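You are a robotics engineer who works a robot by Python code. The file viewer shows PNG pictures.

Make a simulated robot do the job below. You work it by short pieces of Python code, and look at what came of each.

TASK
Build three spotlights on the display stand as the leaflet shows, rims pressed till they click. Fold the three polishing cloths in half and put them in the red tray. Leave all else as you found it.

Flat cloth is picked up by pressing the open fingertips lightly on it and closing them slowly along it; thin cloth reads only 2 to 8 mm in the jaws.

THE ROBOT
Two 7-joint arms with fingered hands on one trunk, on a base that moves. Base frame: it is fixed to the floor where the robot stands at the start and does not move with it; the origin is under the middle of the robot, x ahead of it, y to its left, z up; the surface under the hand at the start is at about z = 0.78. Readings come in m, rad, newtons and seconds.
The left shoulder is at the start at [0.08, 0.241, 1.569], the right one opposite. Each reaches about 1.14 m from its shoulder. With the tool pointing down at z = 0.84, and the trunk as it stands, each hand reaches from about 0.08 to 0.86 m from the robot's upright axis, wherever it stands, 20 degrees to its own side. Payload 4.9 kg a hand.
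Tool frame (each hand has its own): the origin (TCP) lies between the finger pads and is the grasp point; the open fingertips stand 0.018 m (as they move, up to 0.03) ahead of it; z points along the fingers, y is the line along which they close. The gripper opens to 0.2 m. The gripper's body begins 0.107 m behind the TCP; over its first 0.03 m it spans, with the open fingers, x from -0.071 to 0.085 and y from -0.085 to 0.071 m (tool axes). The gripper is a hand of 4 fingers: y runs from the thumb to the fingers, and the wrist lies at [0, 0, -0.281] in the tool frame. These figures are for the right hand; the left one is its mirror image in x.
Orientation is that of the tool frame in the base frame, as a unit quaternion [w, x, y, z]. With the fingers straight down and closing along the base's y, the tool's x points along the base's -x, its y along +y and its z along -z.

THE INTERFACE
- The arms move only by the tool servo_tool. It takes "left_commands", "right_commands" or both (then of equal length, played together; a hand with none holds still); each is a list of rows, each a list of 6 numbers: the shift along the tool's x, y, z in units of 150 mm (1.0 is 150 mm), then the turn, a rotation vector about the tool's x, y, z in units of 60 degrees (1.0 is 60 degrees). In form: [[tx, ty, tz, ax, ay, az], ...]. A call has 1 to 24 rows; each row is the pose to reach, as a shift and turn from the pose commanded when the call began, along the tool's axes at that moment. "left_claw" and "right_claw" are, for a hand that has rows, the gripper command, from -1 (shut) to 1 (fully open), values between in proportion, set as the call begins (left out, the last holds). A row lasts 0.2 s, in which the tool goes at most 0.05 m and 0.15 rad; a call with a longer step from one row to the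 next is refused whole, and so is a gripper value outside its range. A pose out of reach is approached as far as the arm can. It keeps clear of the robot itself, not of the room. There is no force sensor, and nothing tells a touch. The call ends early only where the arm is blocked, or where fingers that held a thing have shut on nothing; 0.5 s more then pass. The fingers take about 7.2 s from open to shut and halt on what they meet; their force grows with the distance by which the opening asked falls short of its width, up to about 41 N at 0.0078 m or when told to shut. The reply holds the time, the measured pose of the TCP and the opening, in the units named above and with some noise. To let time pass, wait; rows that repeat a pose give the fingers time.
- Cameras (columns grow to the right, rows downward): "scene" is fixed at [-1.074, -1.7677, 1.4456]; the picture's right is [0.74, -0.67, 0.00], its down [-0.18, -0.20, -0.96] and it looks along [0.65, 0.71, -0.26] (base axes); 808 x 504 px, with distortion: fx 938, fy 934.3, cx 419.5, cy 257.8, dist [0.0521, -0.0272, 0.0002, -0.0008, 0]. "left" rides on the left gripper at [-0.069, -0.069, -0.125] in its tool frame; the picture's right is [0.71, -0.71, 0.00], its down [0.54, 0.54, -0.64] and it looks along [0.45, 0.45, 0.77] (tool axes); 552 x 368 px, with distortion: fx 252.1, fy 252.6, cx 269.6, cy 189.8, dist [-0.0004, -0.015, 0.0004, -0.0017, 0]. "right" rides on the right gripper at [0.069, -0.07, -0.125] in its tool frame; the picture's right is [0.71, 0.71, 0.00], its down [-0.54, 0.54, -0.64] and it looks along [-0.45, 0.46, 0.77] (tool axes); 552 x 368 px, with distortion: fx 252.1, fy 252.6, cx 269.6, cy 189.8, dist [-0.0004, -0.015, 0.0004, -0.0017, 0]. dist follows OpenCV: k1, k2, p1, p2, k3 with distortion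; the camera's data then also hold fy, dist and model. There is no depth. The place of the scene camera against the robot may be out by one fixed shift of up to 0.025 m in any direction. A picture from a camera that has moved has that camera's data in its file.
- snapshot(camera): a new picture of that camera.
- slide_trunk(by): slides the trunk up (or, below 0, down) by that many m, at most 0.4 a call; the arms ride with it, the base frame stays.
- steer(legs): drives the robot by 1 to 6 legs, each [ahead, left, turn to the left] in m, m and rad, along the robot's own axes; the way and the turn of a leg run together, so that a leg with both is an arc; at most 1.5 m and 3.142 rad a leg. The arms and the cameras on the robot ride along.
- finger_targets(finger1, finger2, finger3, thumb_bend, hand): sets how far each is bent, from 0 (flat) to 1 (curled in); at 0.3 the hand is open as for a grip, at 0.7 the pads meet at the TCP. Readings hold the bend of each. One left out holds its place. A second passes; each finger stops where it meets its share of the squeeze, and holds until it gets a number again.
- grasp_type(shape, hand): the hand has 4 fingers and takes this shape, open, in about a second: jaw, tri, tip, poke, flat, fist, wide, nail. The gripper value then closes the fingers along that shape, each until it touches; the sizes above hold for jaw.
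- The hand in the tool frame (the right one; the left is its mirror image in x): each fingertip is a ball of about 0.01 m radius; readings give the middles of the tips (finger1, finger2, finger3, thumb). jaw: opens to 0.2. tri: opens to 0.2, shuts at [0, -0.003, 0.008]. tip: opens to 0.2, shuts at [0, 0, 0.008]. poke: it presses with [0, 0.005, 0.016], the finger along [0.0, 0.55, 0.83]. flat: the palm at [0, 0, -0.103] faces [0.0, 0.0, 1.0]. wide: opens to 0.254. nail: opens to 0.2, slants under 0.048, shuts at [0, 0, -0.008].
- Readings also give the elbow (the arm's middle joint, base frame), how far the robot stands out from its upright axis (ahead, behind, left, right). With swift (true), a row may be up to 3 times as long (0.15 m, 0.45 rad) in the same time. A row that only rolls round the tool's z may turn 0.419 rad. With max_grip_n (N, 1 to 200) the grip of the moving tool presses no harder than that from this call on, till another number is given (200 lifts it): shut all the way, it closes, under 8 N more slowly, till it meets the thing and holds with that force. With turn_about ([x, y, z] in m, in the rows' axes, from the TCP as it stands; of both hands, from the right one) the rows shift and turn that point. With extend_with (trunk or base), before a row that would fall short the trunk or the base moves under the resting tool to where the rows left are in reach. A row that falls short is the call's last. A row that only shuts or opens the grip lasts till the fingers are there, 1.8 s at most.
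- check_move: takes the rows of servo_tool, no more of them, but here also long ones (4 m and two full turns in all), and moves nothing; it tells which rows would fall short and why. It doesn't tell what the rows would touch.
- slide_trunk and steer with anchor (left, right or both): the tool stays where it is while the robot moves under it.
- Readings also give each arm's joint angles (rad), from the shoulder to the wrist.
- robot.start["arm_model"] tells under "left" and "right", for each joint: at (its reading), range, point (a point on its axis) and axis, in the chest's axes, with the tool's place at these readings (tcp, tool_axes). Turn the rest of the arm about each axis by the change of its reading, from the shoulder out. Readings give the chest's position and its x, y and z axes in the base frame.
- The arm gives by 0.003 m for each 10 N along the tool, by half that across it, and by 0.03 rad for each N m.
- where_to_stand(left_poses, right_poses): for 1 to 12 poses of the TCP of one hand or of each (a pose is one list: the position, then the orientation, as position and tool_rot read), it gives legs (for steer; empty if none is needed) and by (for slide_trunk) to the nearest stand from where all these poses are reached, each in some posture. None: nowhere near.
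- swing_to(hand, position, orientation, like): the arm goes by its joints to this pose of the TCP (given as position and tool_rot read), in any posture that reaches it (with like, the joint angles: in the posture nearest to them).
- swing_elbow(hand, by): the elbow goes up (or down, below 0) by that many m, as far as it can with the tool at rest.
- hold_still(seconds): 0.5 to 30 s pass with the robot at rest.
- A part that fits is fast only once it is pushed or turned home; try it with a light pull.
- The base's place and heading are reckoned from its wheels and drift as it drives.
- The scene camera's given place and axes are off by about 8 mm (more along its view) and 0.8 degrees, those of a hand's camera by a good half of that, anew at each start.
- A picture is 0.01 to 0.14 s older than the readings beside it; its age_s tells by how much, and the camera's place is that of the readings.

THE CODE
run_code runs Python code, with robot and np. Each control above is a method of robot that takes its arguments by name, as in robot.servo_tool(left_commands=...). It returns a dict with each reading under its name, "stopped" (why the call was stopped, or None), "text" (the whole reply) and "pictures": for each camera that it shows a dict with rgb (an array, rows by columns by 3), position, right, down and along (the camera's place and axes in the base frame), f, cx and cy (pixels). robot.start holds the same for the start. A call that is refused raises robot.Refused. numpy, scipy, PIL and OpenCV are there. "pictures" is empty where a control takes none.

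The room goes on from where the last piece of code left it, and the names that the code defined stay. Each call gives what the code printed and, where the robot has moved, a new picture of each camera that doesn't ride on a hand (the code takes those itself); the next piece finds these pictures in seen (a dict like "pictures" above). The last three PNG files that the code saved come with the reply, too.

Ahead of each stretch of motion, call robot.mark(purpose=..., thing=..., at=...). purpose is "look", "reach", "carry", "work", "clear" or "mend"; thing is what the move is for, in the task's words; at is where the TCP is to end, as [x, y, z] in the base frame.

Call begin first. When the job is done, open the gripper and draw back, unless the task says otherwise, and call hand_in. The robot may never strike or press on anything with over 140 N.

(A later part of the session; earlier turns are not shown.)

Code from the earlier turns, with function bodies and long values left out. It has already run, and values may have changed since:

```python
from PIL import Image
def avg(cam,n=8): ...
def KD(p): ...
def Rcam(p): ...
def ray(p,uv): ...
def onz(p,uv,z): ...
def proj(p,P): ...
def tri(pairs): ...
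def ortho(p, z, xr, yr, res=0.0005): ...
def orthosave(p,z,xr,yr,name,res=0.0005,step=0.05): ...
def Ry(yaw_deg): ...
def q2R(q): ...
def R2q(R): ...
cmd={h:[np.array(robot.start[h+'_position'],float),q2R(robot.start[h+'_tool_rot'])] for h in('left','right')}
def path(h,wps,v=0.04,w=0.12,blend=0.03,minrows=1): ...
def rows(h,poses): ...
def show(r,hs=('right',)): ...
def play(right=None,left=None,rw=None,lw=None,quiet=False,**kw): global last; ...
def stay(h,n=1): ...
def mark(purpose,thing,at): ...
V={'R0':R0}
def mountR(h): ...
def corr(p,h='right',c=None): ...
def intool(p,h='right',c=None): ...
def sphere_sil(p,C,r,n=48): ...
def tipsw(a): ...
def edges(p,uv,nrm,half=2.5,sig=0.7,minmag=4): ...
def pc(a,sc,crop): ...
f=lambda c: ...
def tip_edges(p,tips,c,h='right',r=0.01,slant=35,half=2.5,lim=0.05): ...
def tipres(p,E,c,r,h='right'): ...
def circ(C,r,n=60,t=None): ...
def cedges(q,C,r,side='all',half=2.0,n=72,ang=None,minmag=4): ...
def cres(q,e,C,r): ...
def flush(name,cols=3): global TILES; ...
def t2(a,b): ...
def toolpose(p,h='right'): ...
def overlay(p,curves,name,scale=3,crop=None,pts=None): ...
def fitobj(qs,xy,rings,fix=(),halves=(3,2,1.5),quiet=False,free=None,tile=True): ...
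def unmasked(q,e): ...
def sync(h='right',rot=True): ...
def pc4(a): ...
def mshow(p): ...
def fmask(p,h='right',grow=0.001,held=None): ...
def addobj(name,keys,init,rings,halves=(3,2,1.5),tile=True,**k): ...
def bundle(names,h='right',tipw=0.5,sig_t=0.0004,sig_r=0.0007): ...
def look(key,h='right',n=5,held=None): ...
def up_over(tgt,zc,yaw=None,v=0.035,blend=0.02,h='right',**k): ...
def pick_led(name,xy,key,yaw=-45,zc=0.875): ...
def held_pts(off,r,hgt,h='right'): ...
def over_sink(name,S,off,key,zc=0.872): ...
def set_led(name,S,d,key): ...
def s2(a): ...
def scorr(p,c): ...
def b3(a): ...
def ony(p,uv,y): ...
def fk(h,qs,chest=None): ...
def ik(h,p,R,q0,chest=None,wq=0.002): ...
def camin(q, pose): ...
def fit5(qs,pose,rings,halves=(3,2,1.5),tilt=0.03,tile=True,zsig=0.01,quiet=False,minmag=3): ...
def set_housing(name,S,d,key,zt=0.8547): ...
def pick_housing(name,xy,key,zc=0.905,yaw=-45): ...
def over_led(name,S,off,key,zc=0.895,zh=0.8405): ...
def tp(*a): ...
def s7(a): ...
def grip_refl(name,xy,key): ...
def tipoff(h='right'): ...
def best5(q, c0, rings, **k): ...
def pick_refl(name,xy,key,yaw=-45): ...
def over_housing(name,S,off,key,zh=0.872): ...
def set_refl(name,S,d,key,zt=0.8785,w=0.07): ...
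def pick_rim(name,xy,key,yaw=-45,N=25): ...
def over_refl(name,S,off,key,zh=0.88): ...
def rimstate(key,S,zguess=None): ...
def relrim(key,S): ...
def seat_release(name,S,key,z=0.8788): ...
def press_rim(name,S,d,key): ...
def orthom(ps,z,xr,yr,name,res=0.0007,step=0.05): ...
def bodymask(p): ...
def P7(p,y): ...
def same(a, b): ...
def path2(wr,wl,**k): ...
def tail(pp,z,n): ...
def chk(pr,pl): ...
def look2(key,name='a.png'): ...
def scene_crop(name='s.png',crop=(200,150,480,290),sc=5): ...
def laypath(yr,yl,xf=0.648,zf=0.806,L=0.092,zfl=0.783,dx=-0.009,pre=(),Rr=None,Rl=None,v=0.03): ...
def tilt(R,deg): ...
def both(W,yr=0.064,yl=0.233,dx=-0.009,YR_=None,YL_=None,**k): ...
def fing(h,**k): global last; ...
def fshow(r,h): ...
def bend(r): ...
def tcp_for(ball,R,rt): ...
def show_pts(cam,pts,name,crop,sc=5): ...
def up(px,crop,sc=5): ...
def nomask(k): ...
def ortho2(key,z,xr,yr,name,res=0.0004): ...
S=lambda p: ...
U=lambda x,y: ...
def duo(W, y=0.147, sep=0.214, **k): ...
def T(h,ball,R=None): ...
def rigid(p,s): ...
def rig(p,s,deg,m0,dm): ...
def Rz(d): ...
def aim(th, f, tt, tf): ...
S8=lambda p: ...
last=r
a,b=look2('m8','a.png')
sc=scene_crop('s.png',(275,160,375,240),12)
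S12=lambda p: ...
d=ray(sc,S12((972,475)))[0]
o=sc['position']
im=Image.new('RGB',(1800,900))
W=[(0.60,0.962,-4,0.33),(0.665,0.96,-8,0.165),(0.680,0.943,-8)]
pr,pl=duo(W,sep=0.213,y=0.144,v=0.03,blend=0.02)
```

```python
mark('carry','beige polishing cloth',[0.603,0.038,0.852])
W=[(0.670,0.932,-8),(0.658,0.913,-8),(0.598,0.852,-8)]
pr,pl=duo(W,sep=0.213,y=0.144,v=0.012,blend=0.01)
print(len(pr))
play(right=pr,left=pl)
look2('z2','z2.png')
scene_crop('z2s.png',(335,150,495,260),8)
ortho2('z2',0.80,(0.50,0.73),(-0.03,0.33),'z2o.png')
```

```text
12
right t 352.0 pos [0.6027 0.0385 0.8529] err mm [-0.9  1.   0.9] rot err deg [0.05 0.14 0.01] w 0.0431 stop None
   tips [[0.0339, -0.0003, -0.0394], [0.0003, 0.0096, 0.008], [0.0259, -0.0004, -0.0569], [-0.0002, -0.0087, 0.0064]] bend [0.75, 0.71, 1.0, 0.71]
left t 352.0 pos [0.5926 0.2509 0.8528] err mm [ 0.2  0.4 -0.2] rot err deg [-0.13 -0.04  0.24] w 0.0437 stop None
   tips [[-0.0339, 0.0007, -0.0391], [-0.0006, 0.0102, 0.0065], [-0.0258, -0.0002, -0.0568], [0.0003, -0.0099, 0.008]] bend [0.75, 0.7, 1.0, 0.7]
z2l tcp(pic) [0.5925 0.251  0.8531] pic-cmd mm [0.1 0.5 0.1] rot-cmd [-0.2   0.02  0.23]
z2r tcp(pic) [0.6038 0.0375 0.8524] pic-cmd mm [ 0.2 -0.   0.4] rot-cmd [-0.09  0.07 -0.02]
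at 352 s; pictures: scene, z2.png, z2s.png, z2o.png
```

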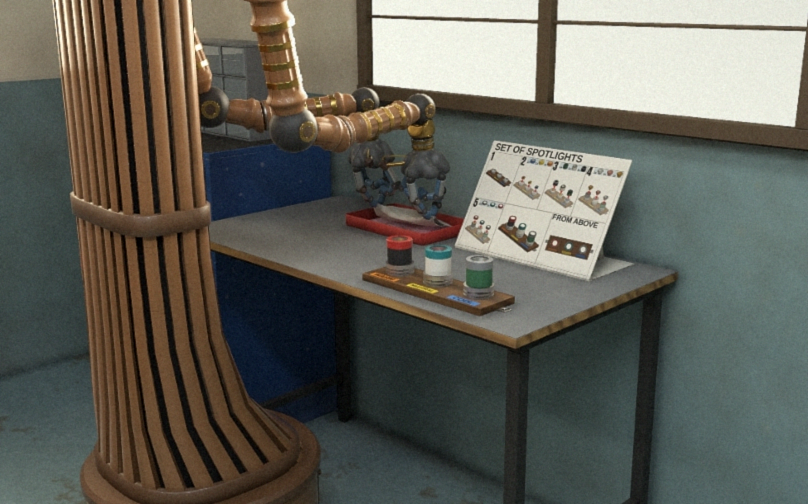

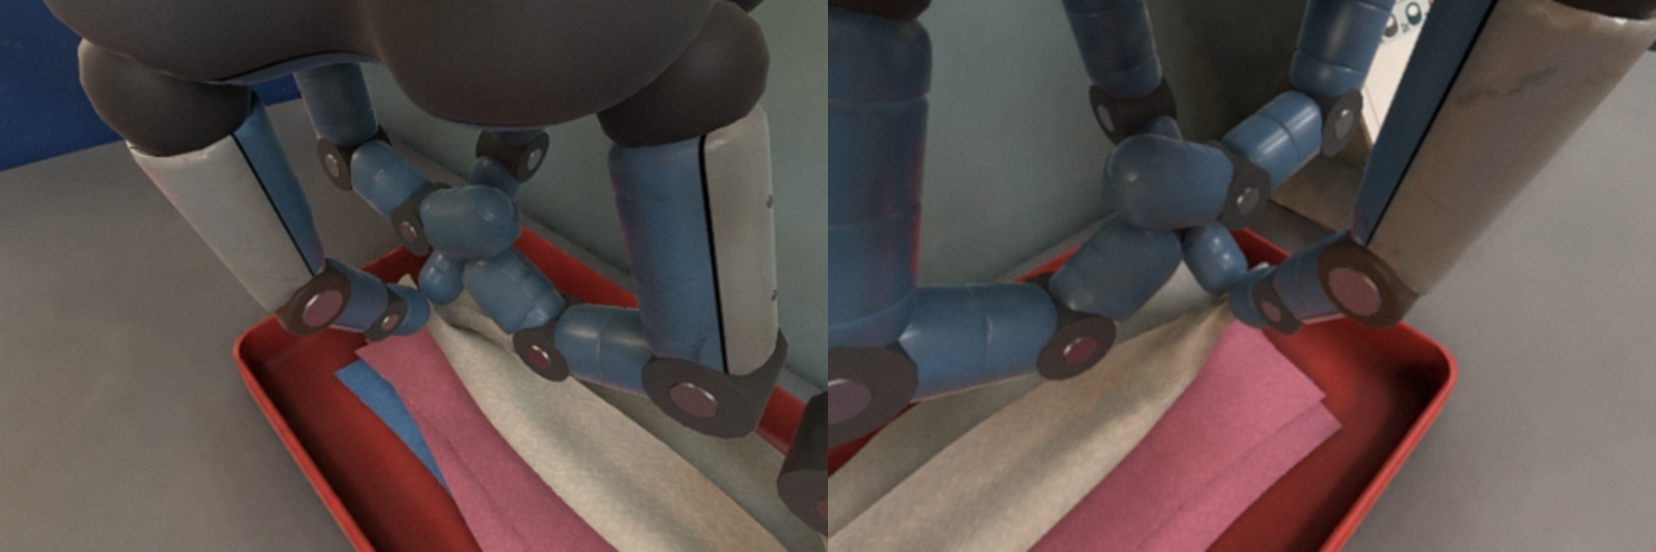

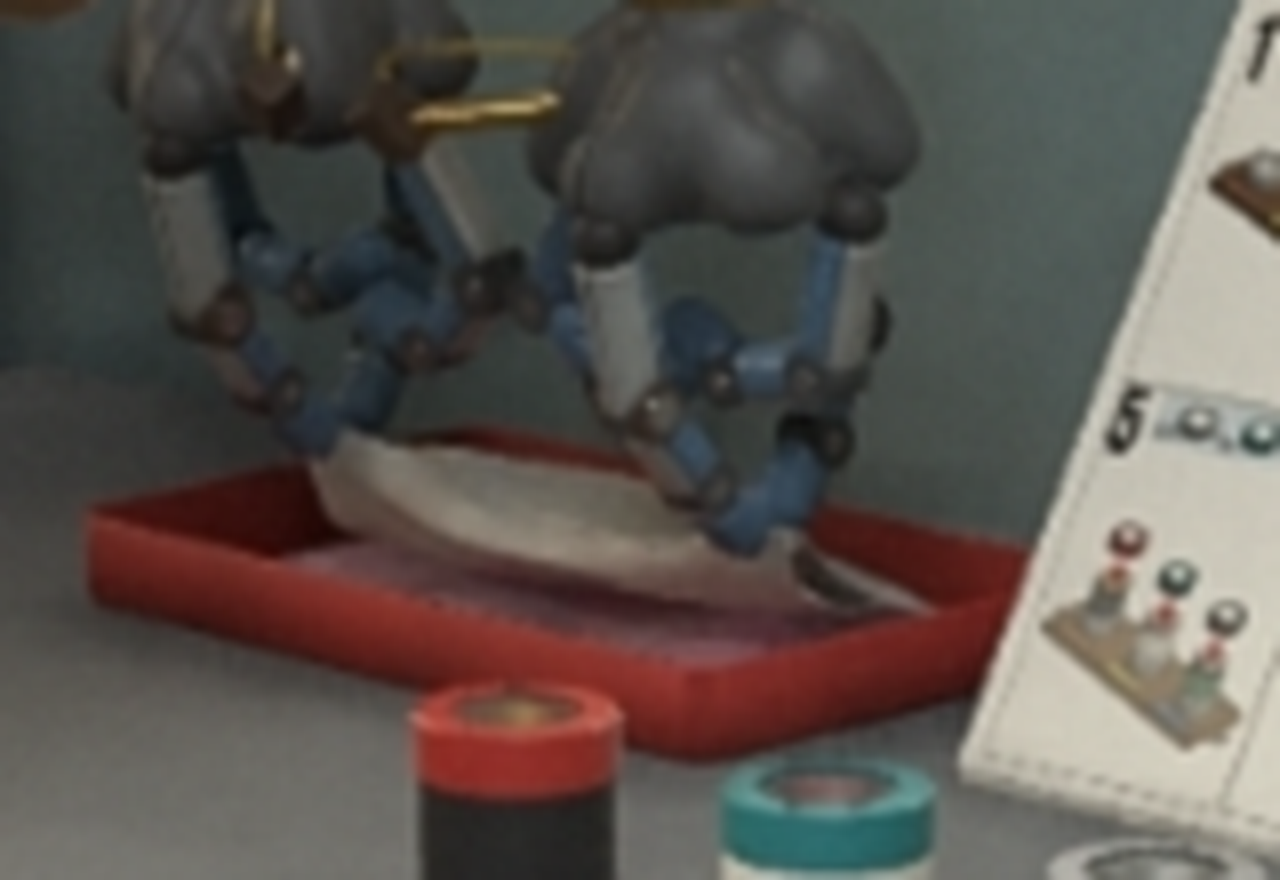

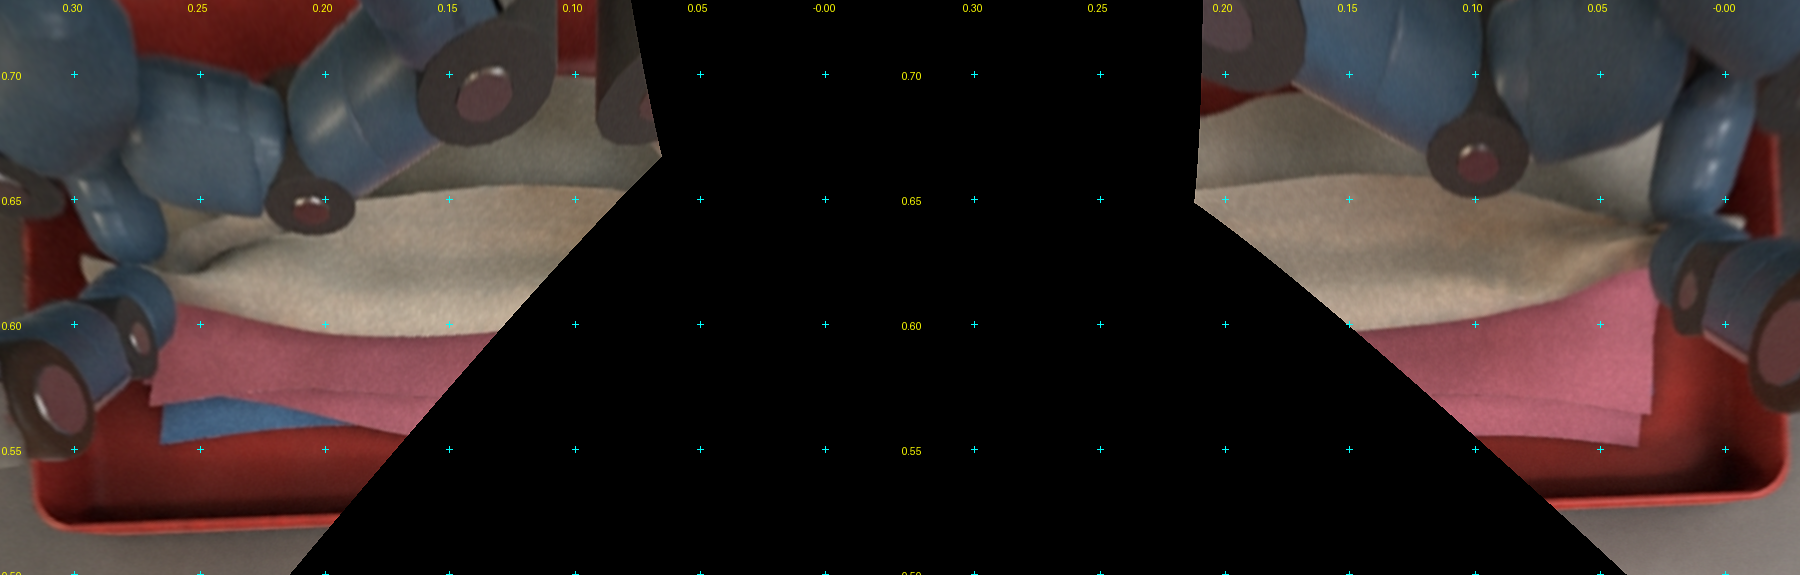

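```python
mark('carry','beige polishing cloth',[0.572,0.038,0.822])
W=[(0.576,0.834,-7),(0.566,0.822,-5)]
pr,pl=duo(W,sep=0.213,y=0.144,v=0.009,blend=0.01)
print(len(pr))
play(right=pr,left=pl)
look2('z3','z3.png')
scene_crop('z3s.png',(335,160,495,260),8)
ortho2('z3',0.80,(0.50,0.73),(-0.03,0.33),'z3o.png')
```

```text
7
right t 353.8 pos [0.5705 0.0388 0.8231] err mm [-1.1  1.3  1.1] rot err deg [ 0.21 -0.18 -0.07] w 0.0431 stop None
   tips [[0.0339, -0.0003, -0.0394], [0.0003, 0.0096, 0.008], [0.0259, -0.0004, -0.0569], [-0.0002, -0.0087, 0.0064]] bend [0.75, 0.71, 1.0, 0.71]
left t 353.8 pos [0.5605 0.2506 0.8229] err mm [ 0.1  0.1 -0.1] rot err deg [ 0.04  0.13 -0.08] w 0.0437 stop None
   tips [[-0.0339, 0.0007, -0.0391], [-0.0006, 0.0102, 0.0065], [-0.0258, -0.0002, -0.0568], [0.0003, -0.0099, 0.008]] bend [0.75, 0.7, 1.0, 0.7]
z3l tcp(pic) [0.5601 0.2506 0.8232] pic-cmd mm [-0.3  0.1  0.2] rot-cmd [-0.11  0.06 -0.13]
z3r tcp(pic) [0.5717 0.0378 0.8226] pic-cmd mm [0.1 0.3 0.6] rot-cmd [ 0.21 -0.21 -0.14]
at 354 s; pictures: scene, z3.png, z3s.png, z3o.png
```

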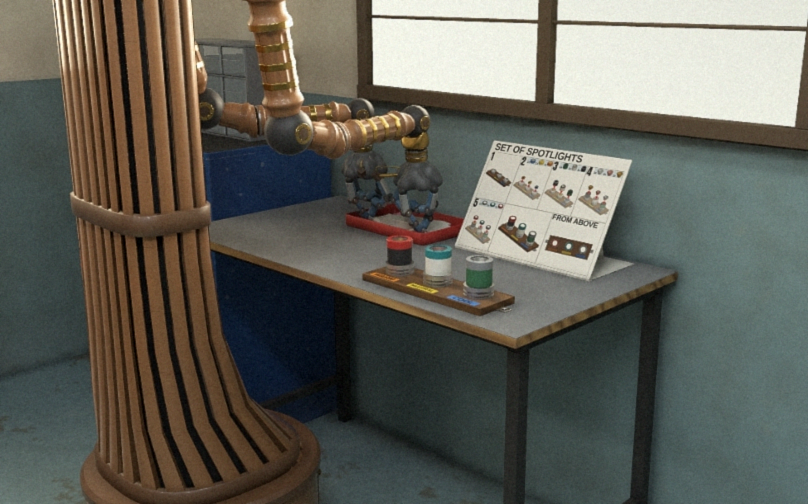

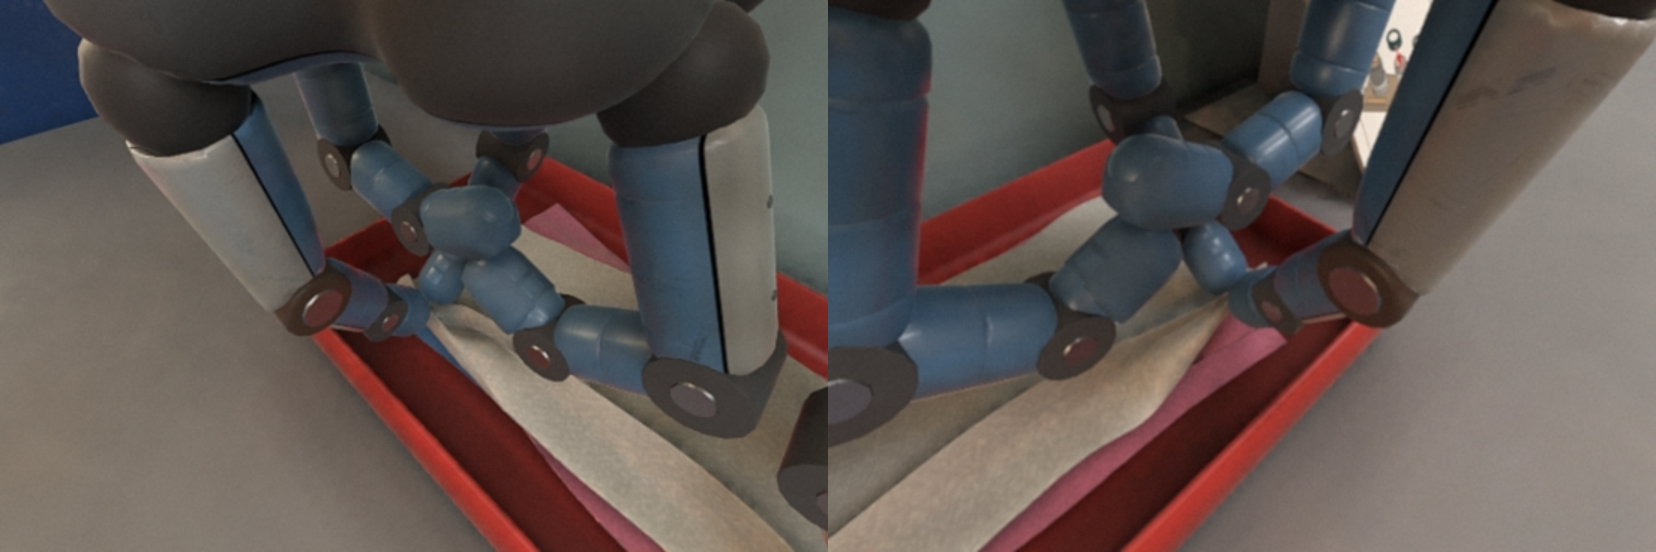

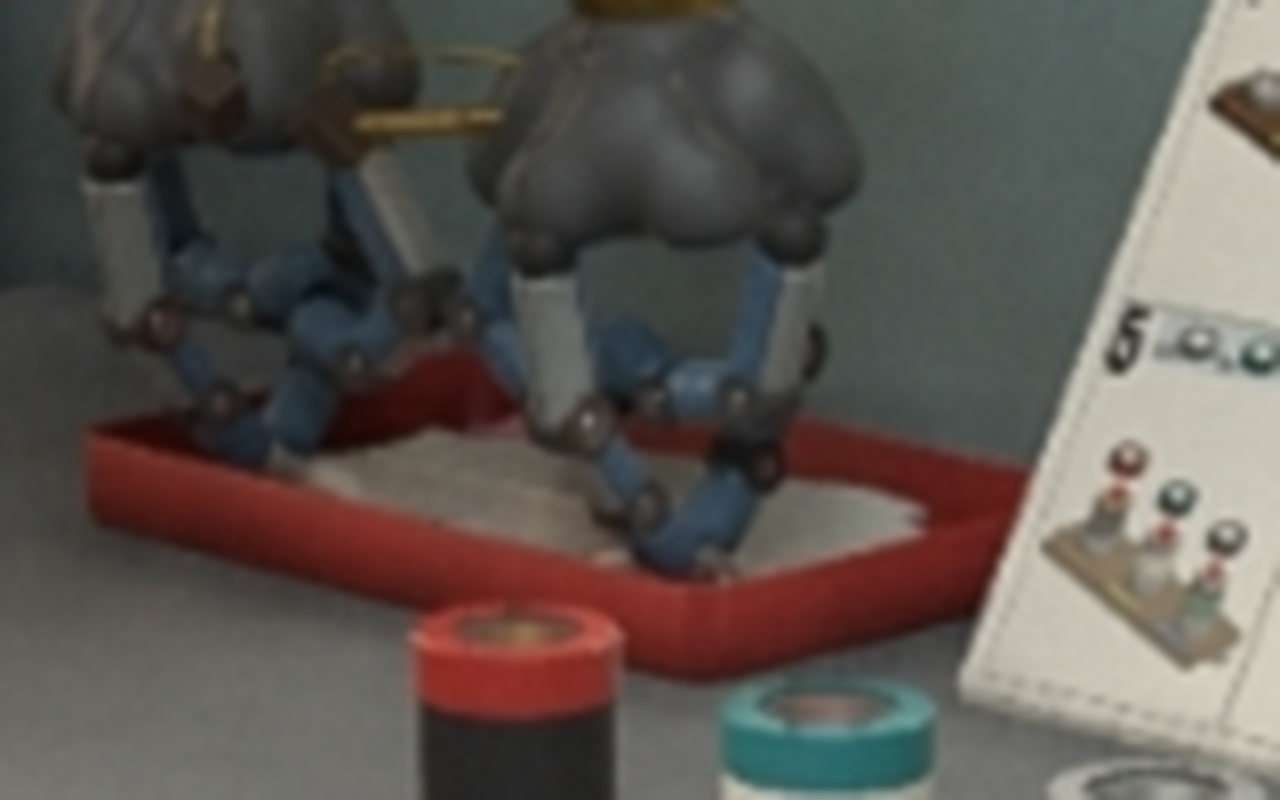

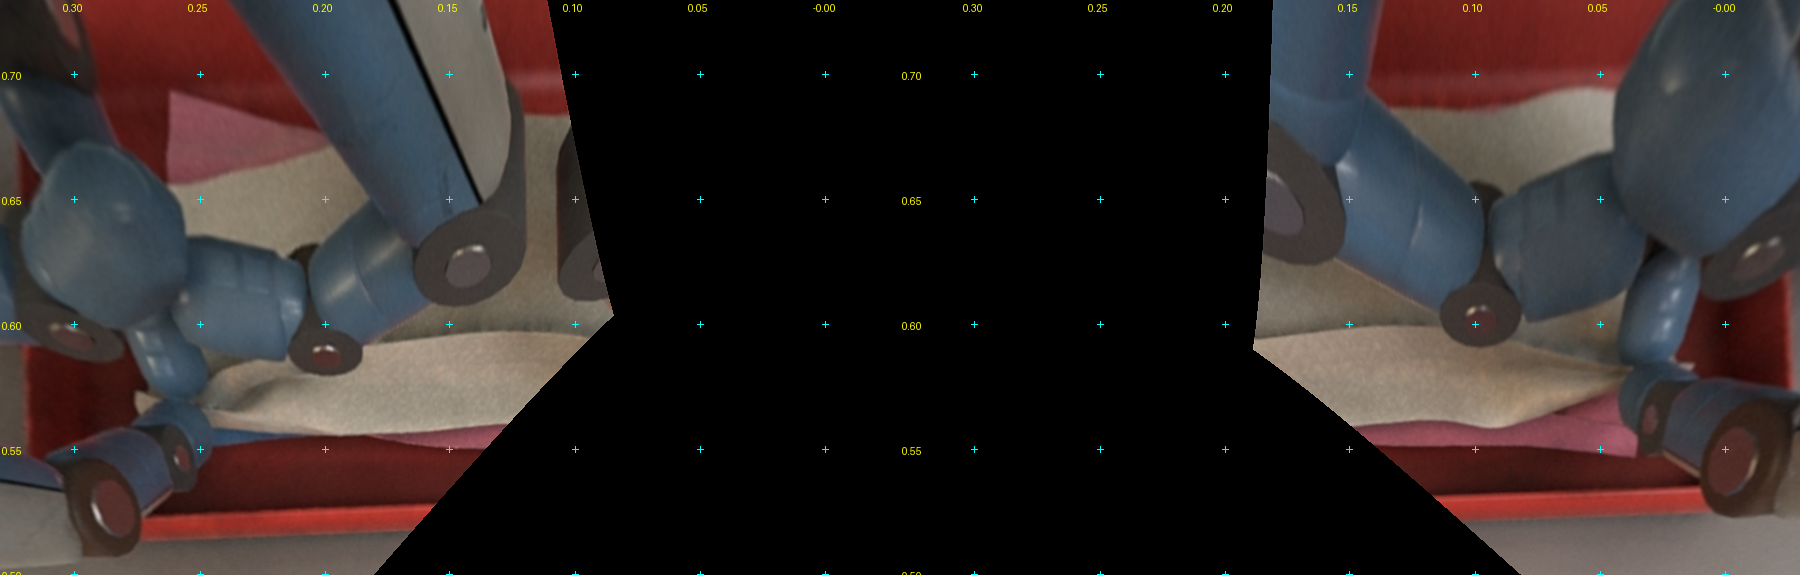

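```python
mark('clear','beige polishing cloth',[0.575,0.03,0.90])
fing('right',finger2=0.64);fing('left',finger2=0.64)
pr,pl=path2([([0.5716,0.036,0.845],tilt(Ry(-87),-5)),([0.60,0.03,0.90],Ry(-87))],[([0.5604,0.252,0.846],tilt(Ry(-87),-5)),([0.59,0.262,0.901],Ry(-87))],v=0.015,blend=0.015)
print(len(pr))
play(right=pr,left=pl)
look2('z4','z4.png')
scene_crop('z4s.png',(335,185,475,255),11)
ortho2('z4',0.80,(0.50,0.73),(-0.03,0.33),'z4o.png')
```

```text
right t 354.7 None bend [0.75, 0.64, 1.0, 0.73] tips [[0.0339, -0.0003, -0.0394], [0.0, 0.0248, 0.0084], [0.0259, -0.0004, -0.0569], [-0.0001, -0.0046, 0.0048]] w 0.041
left t 355.6 None bend [0.75, 0.64, 1.0, 0.73] tips [[-0.0339, 0.0007, -0.0391], [0.0001, 0.0236, 0.0094], [-0.0258, -0.0002, -0.0568], [-0.0003, -0.0062, 0.0062]] w 0.0415
7
right t 357.5 pos [0.5993 0.031  0.9011] err mm [-0.7  1.   1.1] rot err deg [-0.07 -0.25 -0.  ] w 0.041 stop None
   tips [[0.0339, -0.0003, -0.0394], [0.0, 0.0248, 0.0084], [0.0259, -0.0004, -0.0569], [-0.0001, -0.0046, 0.0048]] bend [0.75, 0.64, 1.0, 0.73]
left t 357.5 pos [0.5903 0.2621 0.9008] err mm [ 0.3  0.1 -0.2] rot err deg [ 0.16  0.   -0.25] w 0.0415 stop None
   tips [[-0.0339, 0.0007, -0.0391], [0.0001, 0.0236, 0.0094], [-0.0258, -0.0002, -0.0568], [0.0001, -0.0051, 0.0066]] bend [0.75, 0.64, 1.0, 0.73]
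z4l tcp(pic) [0.59   0.2622 0.9011] pic-cmd mm [-0.   0.2  0.1] rot-cmd [-0.01  0.01 -0.23]
z4r tcp(pic) [0.6004 0.03   0.9006] pic-cmd mm [ 0.4 -0.   0.6] rot-cmd [-0.09 -0.23  0.01]
at 357 s; pictures: scene, z4.png, z4s.png, z4o.png
```

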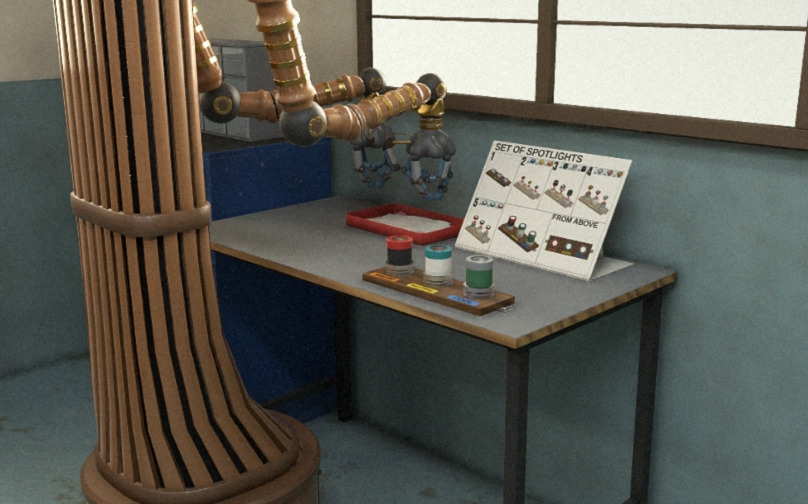

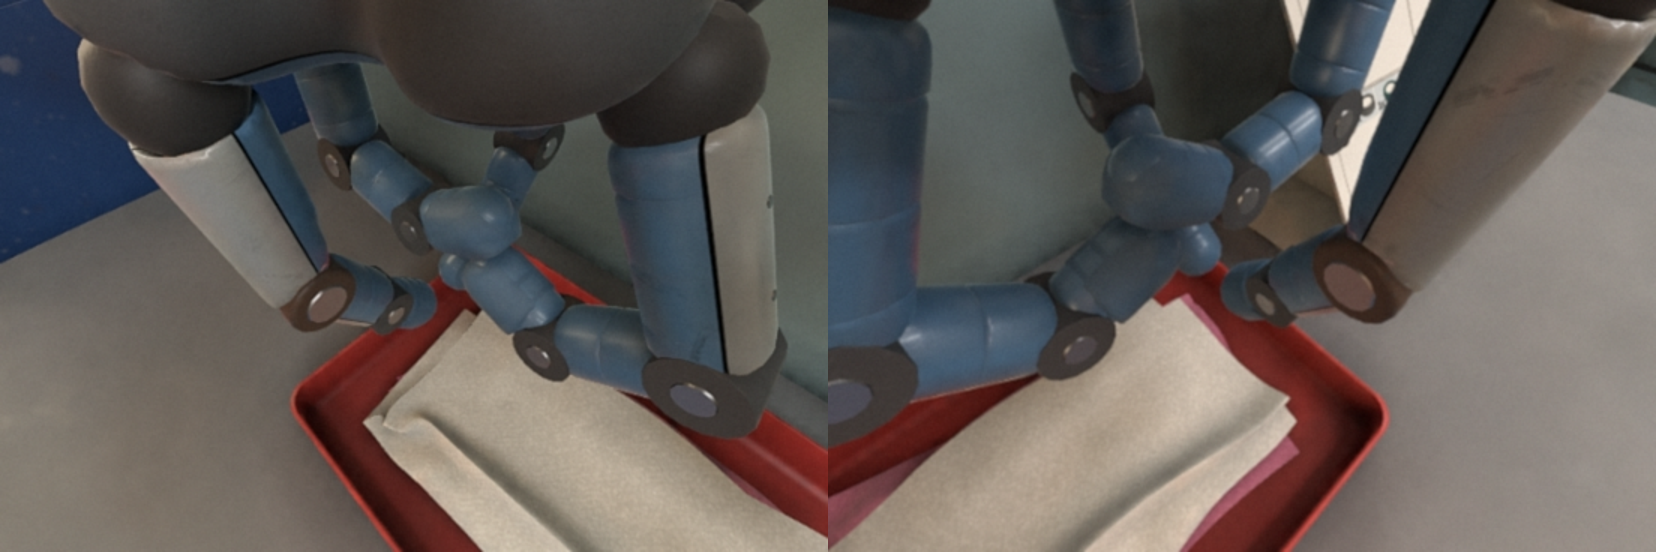

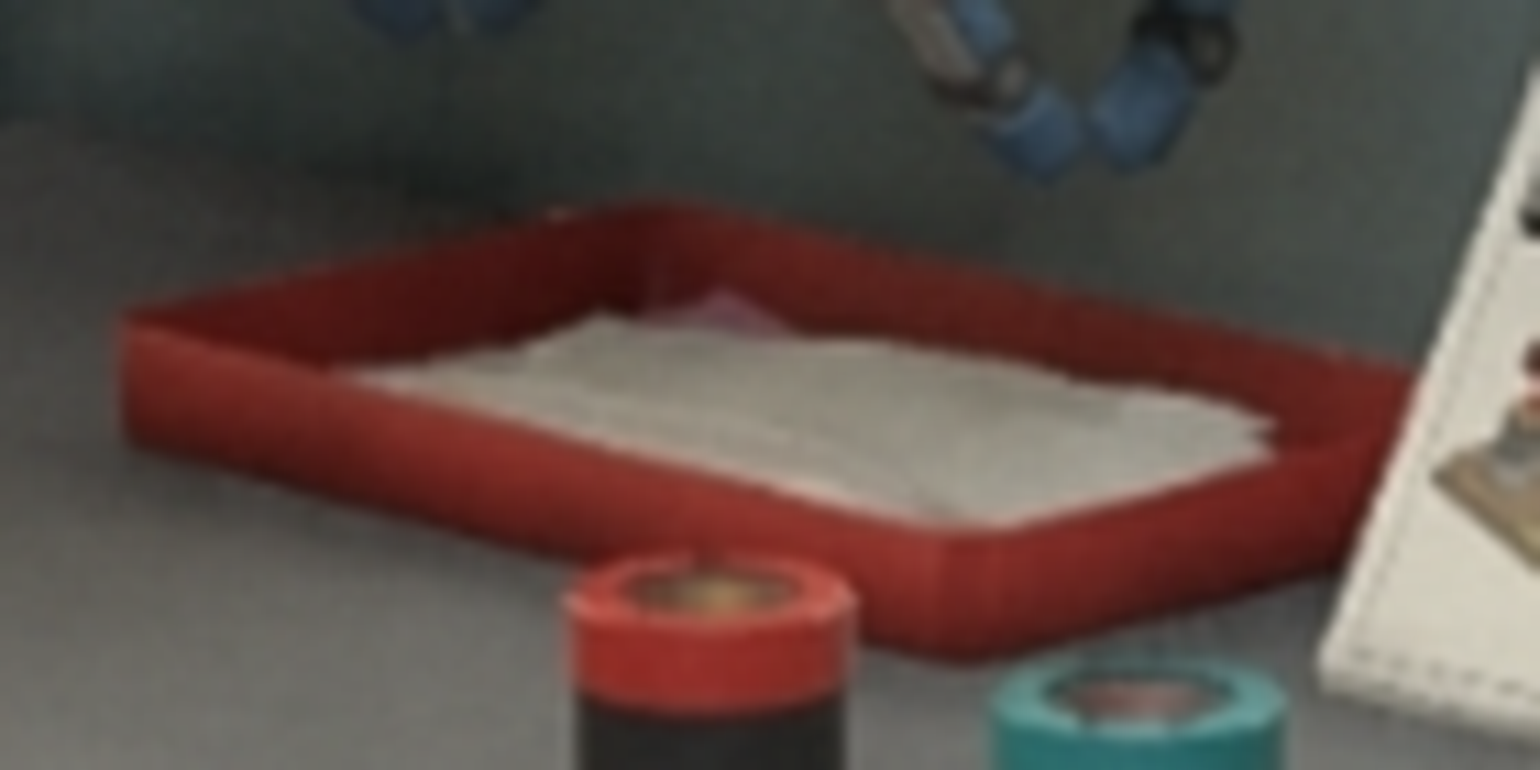

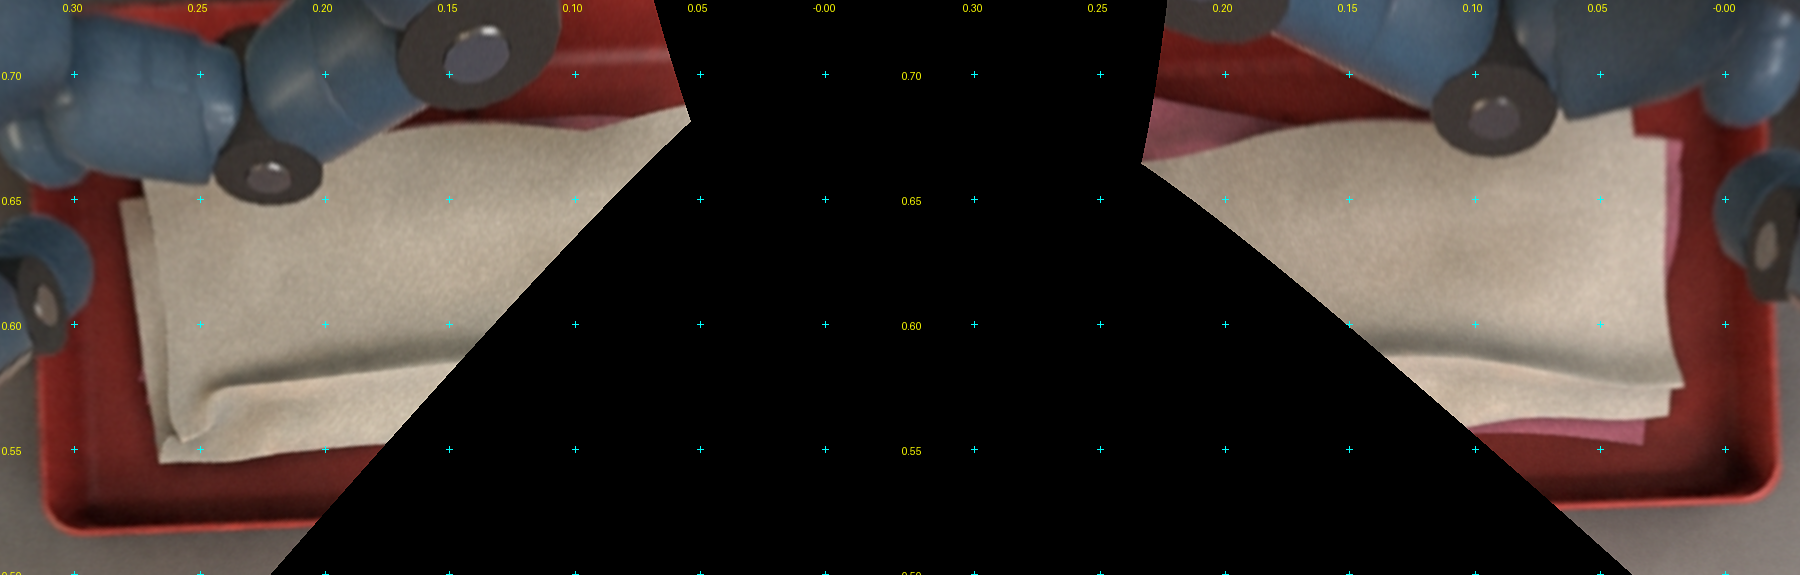

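```python
mark('clear','beige polishing cloth',[0.43,0.03,1.02])
pr,pl=path2([([0.54,0.03,0.955],Ry(-87)),([0.43,0.03,1.02],Ry(-87))],[([0.535,0.31,0.955],Ry(-87)),([0.43,0.39,1.02],Ry(-87))],v=0.018,blend=0.03)
print(len(pr))
try:
    print(chk(pr,pl))
except Exception as e: print(e)
print(last['text'][:1500])
```

```text
15
every row is in reach
left fingertips at the last pose, as now bent (base frame): [[0.432, 0.356, 1.059], [0.454, 0.391, 1.011], [0.431, 0.364, 1.077], [0.425, 0.39, 1.014]]
right fingertips at the last pose, as now bent (base frame): [[0.427, 0.065, 1.06], [0.454, 0.032, 1.013], [0.427, 0.057, 1.078], [0.424, 0.031, 1.016]]
None
clock: 357.5
left_position: [0.5903, 0.2621, 0.9008]
left_tool_rot: [-0.001, 0.69, 0.724, 0.001]
left_width: 0.0415
left_shape: fingers
left_bend: [0.75, 0.64, 1.0, 0.73]
left_fingertips: [[-0.0339, 0.0007, -0.0391], [0.0001, 0.0236, 0.0094], [-0.0258, -0.0002, -0.0568], [0.0001, -0.0051, 0.0066]]
left_joint angles: [-0.293, 0.241, -0.11, 1.527, 0.024, -1.765, 0.45]
left_elbow: [0.206, 0.422, 1.144]
right_position: [0.5993, 0.031, 0.9011]
right_tool_rot: [0.002, 0.688, 0.725, 0.001]
right_width: 0.041
right_shape: fingers
right_bend: [0.75, 0.64, 1.0, 0.73]
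right_fingertips: [[0.0339, -0.0003, -0.0394], [0.0, 0.0248, 0.0084], [0.0259, -0.0004, -0.0569], [-0.0001, -0.0046, 0.0048]]
right_joint angles: [-0.41, 0.182, 0.384, 1.62, -0.07, -1.782, -0.031]
right_elbow: [0.182, 0.02, 1.135]
left joints allow a turn about the tool's z of: [4.363, -2.618]
right joints allow a turn about the tool's z of: [3.142, -2.967]
trunk travel left (down, up): [-0.586, 0.254]
robot x, y, heading: [-0.011, 0.227, 0.002]
stands out: [0.69, 0.3, 0.34, 0.34]
chest position: [-0.0076, 0.2269, 1.5682]
chest axes: [[1.0, 0.003, -0.0037], [-0.003, 1.0, 0.0004], [0.0037, -0.0004, 1.0]]
at 357 s; pictures: scene
```

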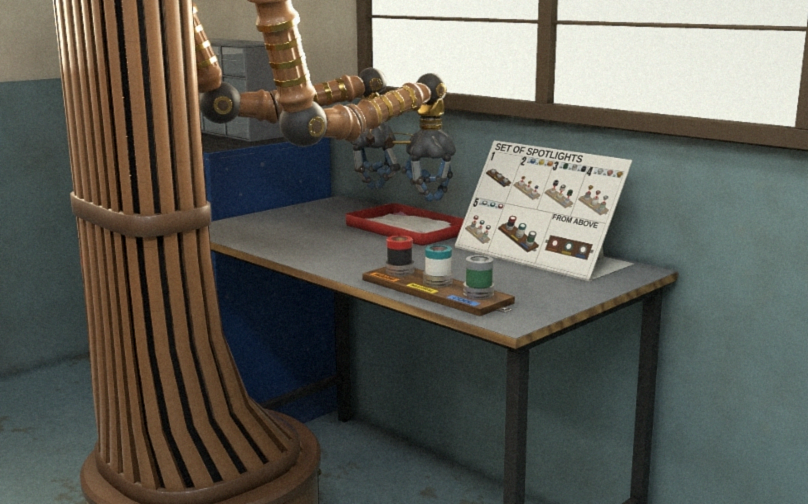

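```python
play(right=pr,left=pl,rw=0.2,lw=0.2)
look2('z5','z5.png')
scene_crop('z5s.png',(330,130,690,330),4)
ortho2('z5',0.797,(0.50,0.75),(-0.05,0.35),'z5o.png')
print(last['text'][:900])
```

```text
right t 368.9 pos [0.4283 0.031  1.0207] err mm [-1.7  1.   0.7] rot err deg [-0.08 -0.08 -0.  ] w 0.0 stop None
   tips [[0.0339, -0.0003, -0.0394], [0.0001, 0.0343, -0.0392], [-0.0338, 0.0001, -0.0385], [0.0001, -0.0004, 0.0072]] bend [0.75, 0.75, 0.75, 0.8]
left t 368.9 pos [0.4297 0.3893 1.0202] err mm [-0.3 -0.7  0.2] rot err deg [-0.   -0.   -0.25] w 0.0 stop None
   tips [[-0.0339, 0.0007, -0.0391], [0.0, 0.0336, -0.038], [0.035, 0.0005, -0.0388], [0.0, 0.0005, 0.0077]] bend [0.75, 0.75, 0.75, 0.81]
z5l tcp(pic) [0.4294 0.3894 1.0206] pic-cmd mm [-0.6 -0.6  0.6] rot-cmd [-0.13 -0.02 -0.22]
z5r tcp(pic) [0.4294 0.0301 1.0201] pic-cmd mm [-0.6  0.1  0.1] rot-cmd [-0.13 -0.11 -0.01]
clock: 368.9
left_position: [0.4297, 0.3893, 1.0202]
left_tool_rot: [0.0, 0.69, 0.724, 0.0]
left_width: 0.0
left_shape: poke
left_bend: [0.75, 0.75, 0.75, 0.81]
left_fingertips: [[-0.0339, 0.0007, -0.0391], [0.0, 0.0336, -0.038], [0.035, 0.0005, -0.0388], [0.0, 0.0005, 0.0077]]
left_joint angles: [1.047, 1.04, -2.03, 2.229, 0.881, -1.578, 1.351]
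left_elbow: [0.285, 0.777, 1.326]
right_position: [0.4283, 0.031, 1.0207]
right_tool_rot: [0.001, 0.688, 0.725, 0.0]
right_width: 0.0
right_shape: poke
right_bend: [0.75, 0.75, 0.75, 0.8]
right_fingertips: [[0.0339, -0.0003, -0.0394], [0.0001, 0.0343, -0.0392], [-0.0338, 0.0001, -0.0385], [0.0001, -0.0004, 0.0072]]
right_joint angles: [-1.456, 0.955, 2.023, 2.25, -0.826, -1.653, -0.956]
right_elbow: [0.144, 0.335, 1.295]
left joints allow a turn about the tool's z of: [4.887, -2.094]
right joints allow a turn about the tool's z of: [4.712, -2.443
at 369 s; pictures: scene, z5.png, z5s.png, z5o.png
```

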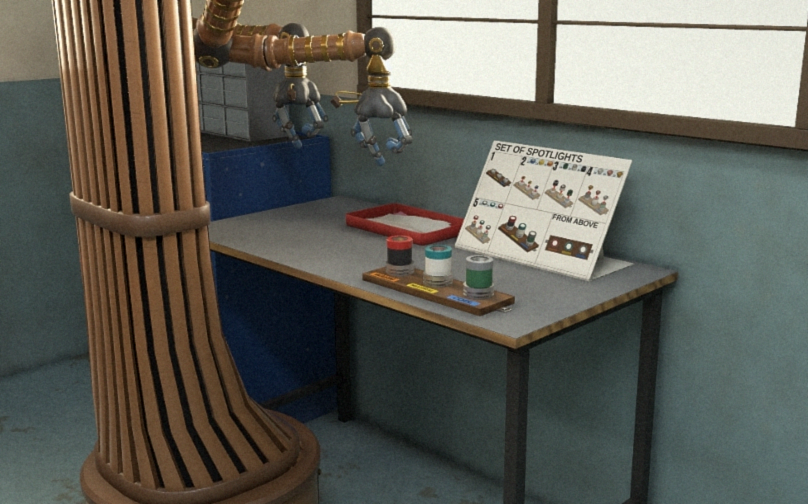

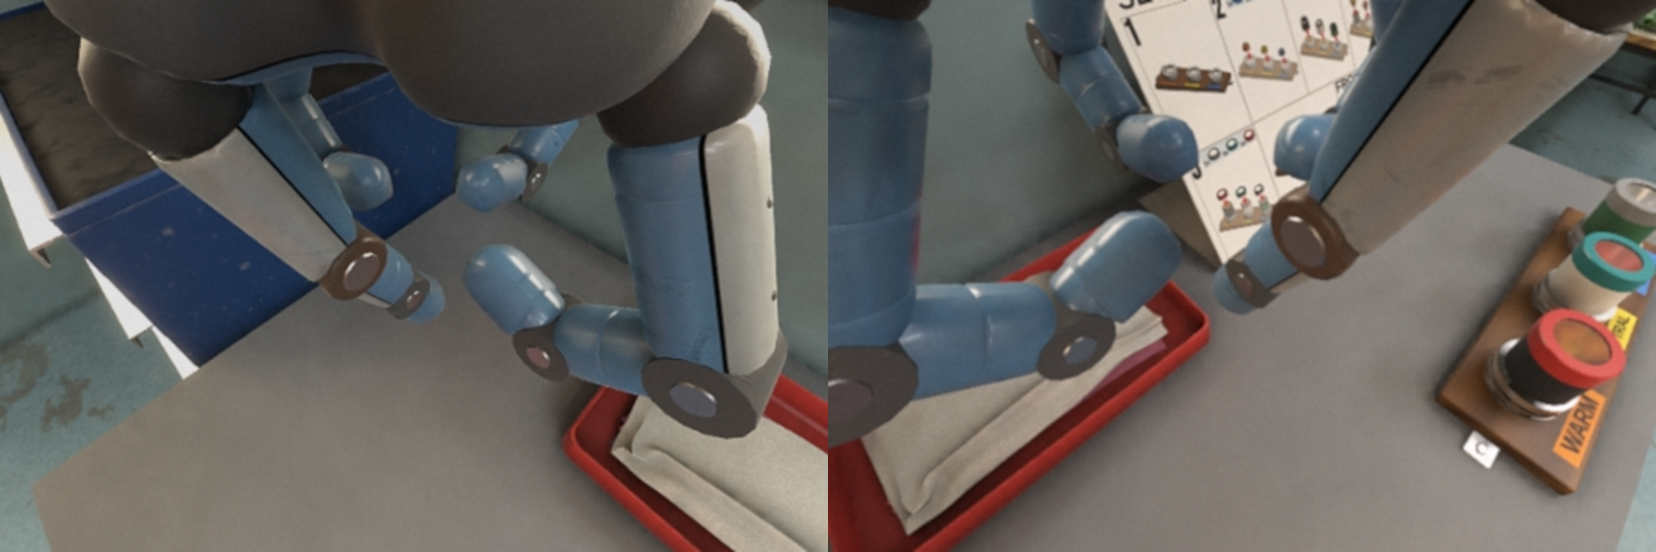

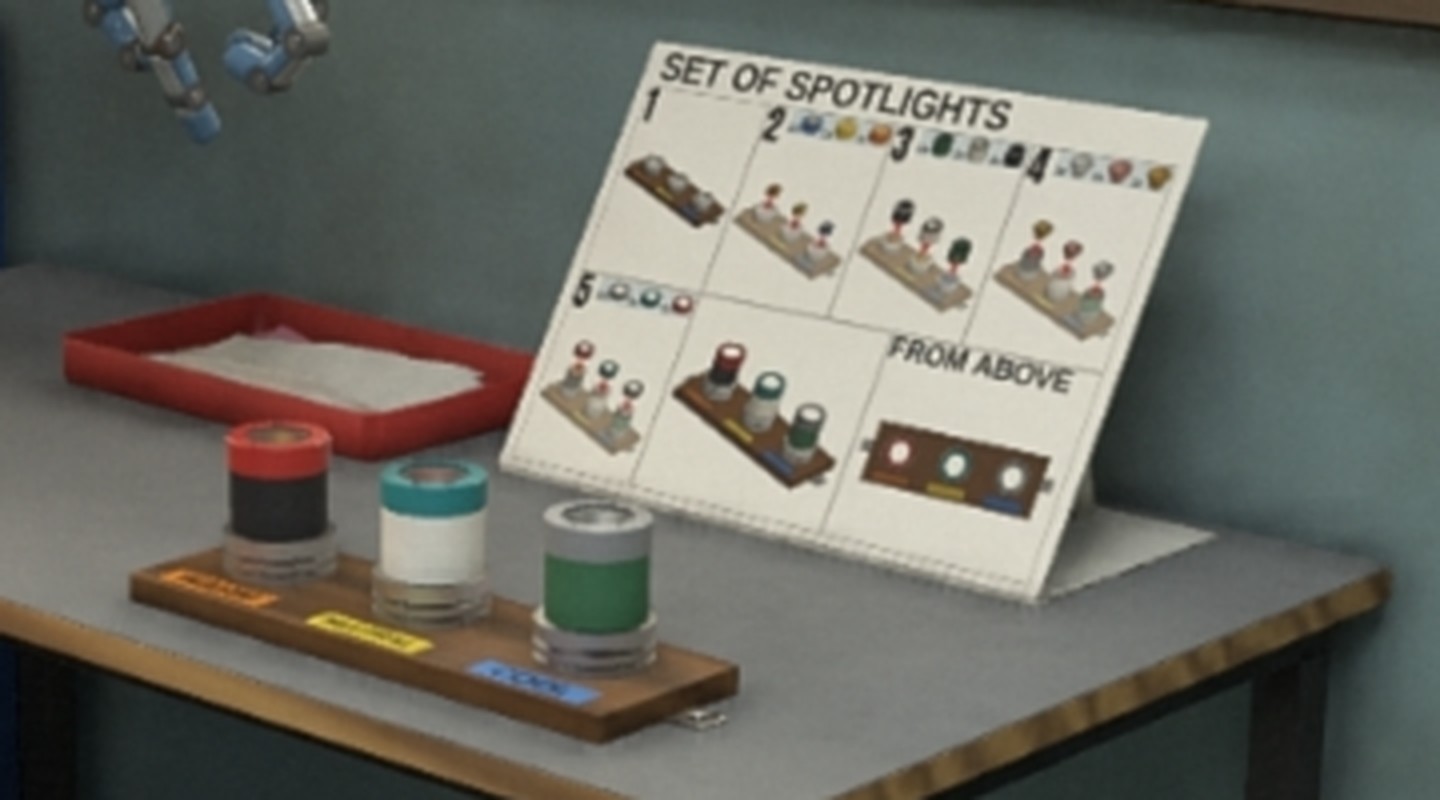

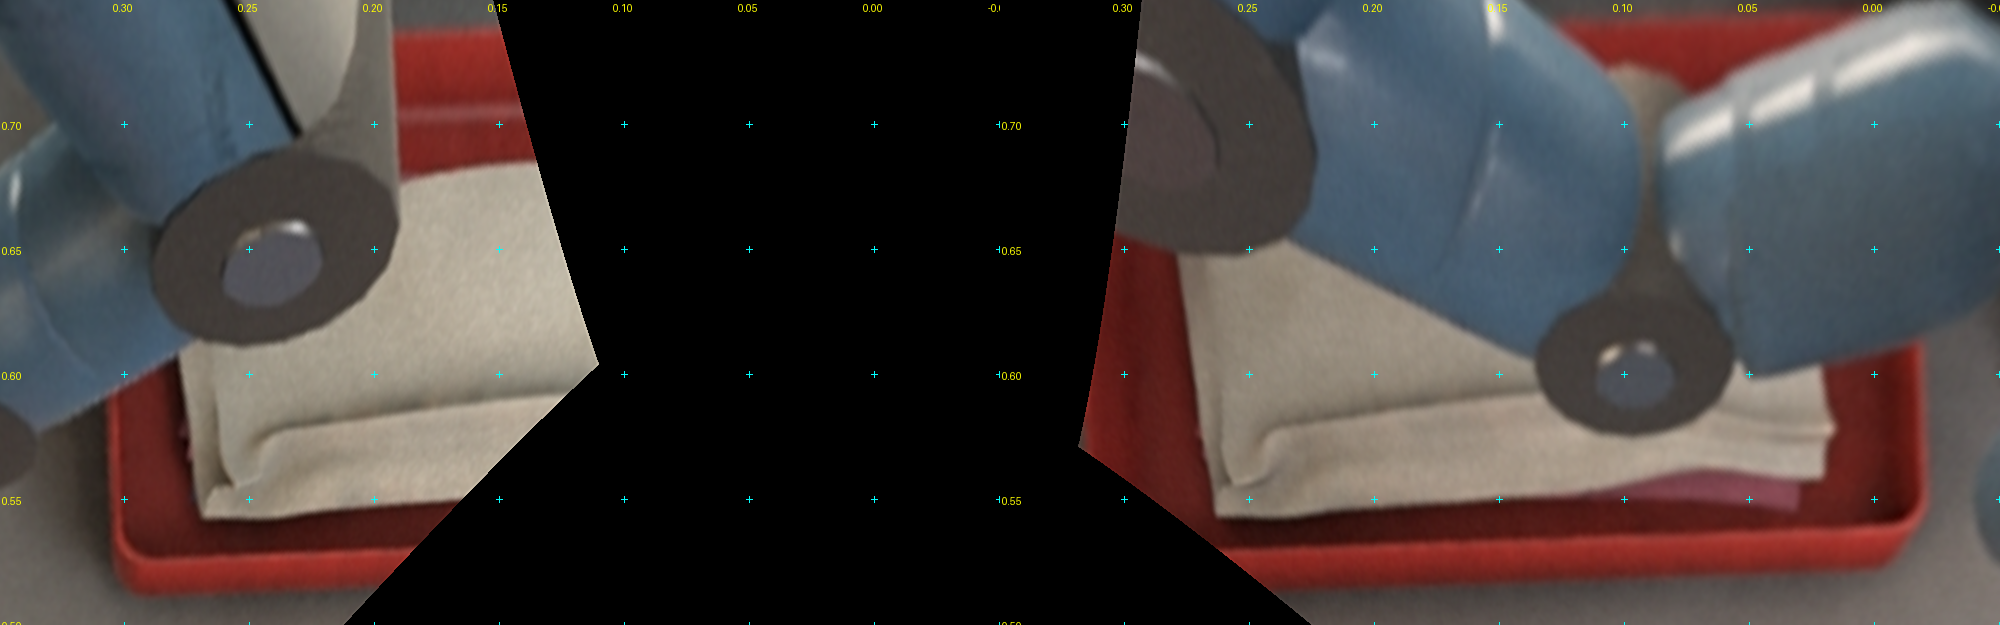

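```python
mark('clear','hands',[0.43,0.03,1.02])
for h in ('right','left'):
    r=robot.grasp_type(shape='jaw',hand=h);last=r
print(r['stopped'],r['left_width'],r['right_width'],r['left_shape'],r['right_shape'],r['left_elbow'],r['right_elbow'])
s=avg('scene',8)
s0=robot.start['pictures']['scene']['rgb']
def cr(a,c,sc): return Image.fromarray(np.clip(a,0,255).astype('uint8')).crop(c).resize(((c[2]-c[0])*sc,(c[3]-c[1])*sc),Image.BICUBIC)
c=(170,0,370,200)
im=Image.new('RGB',(1600,800));im.paste(cr(s0,c,4),(0,0));im.paste(cr(s['rgb'],c,4),(800,0));im.save('cmp.png')
c=(190,120,700,360)
im=Image.new('RGB',(1530,1440));im.paste(cr(s0,c,3),(0,0));im.paste(cr(s['rgb'],c,3),(0,720));im.save('cmp2.png')
look2('z6','z6.png')
```

```text
None 0.1898 0.1991 jaw jaw [0.285, 0.777, 1.326] [0.144, 0.335, 1.295]
z6l tcp(pic) [0.4294 0.3894 1.0206] pic-cmd mm [-0.6 -0.6  0.6] rot-cmd [-0.13 -0.02 -0.24]
z6r tcp(pic) [0.43   0.0302 1.0207] pic-cmd mm [-0.   0.2  0.7] rot-cmd [-0.13 -0.12 -0.  ]
at 371 s; pictures: scene, cmp.png, cmp2.png, z6.png
```

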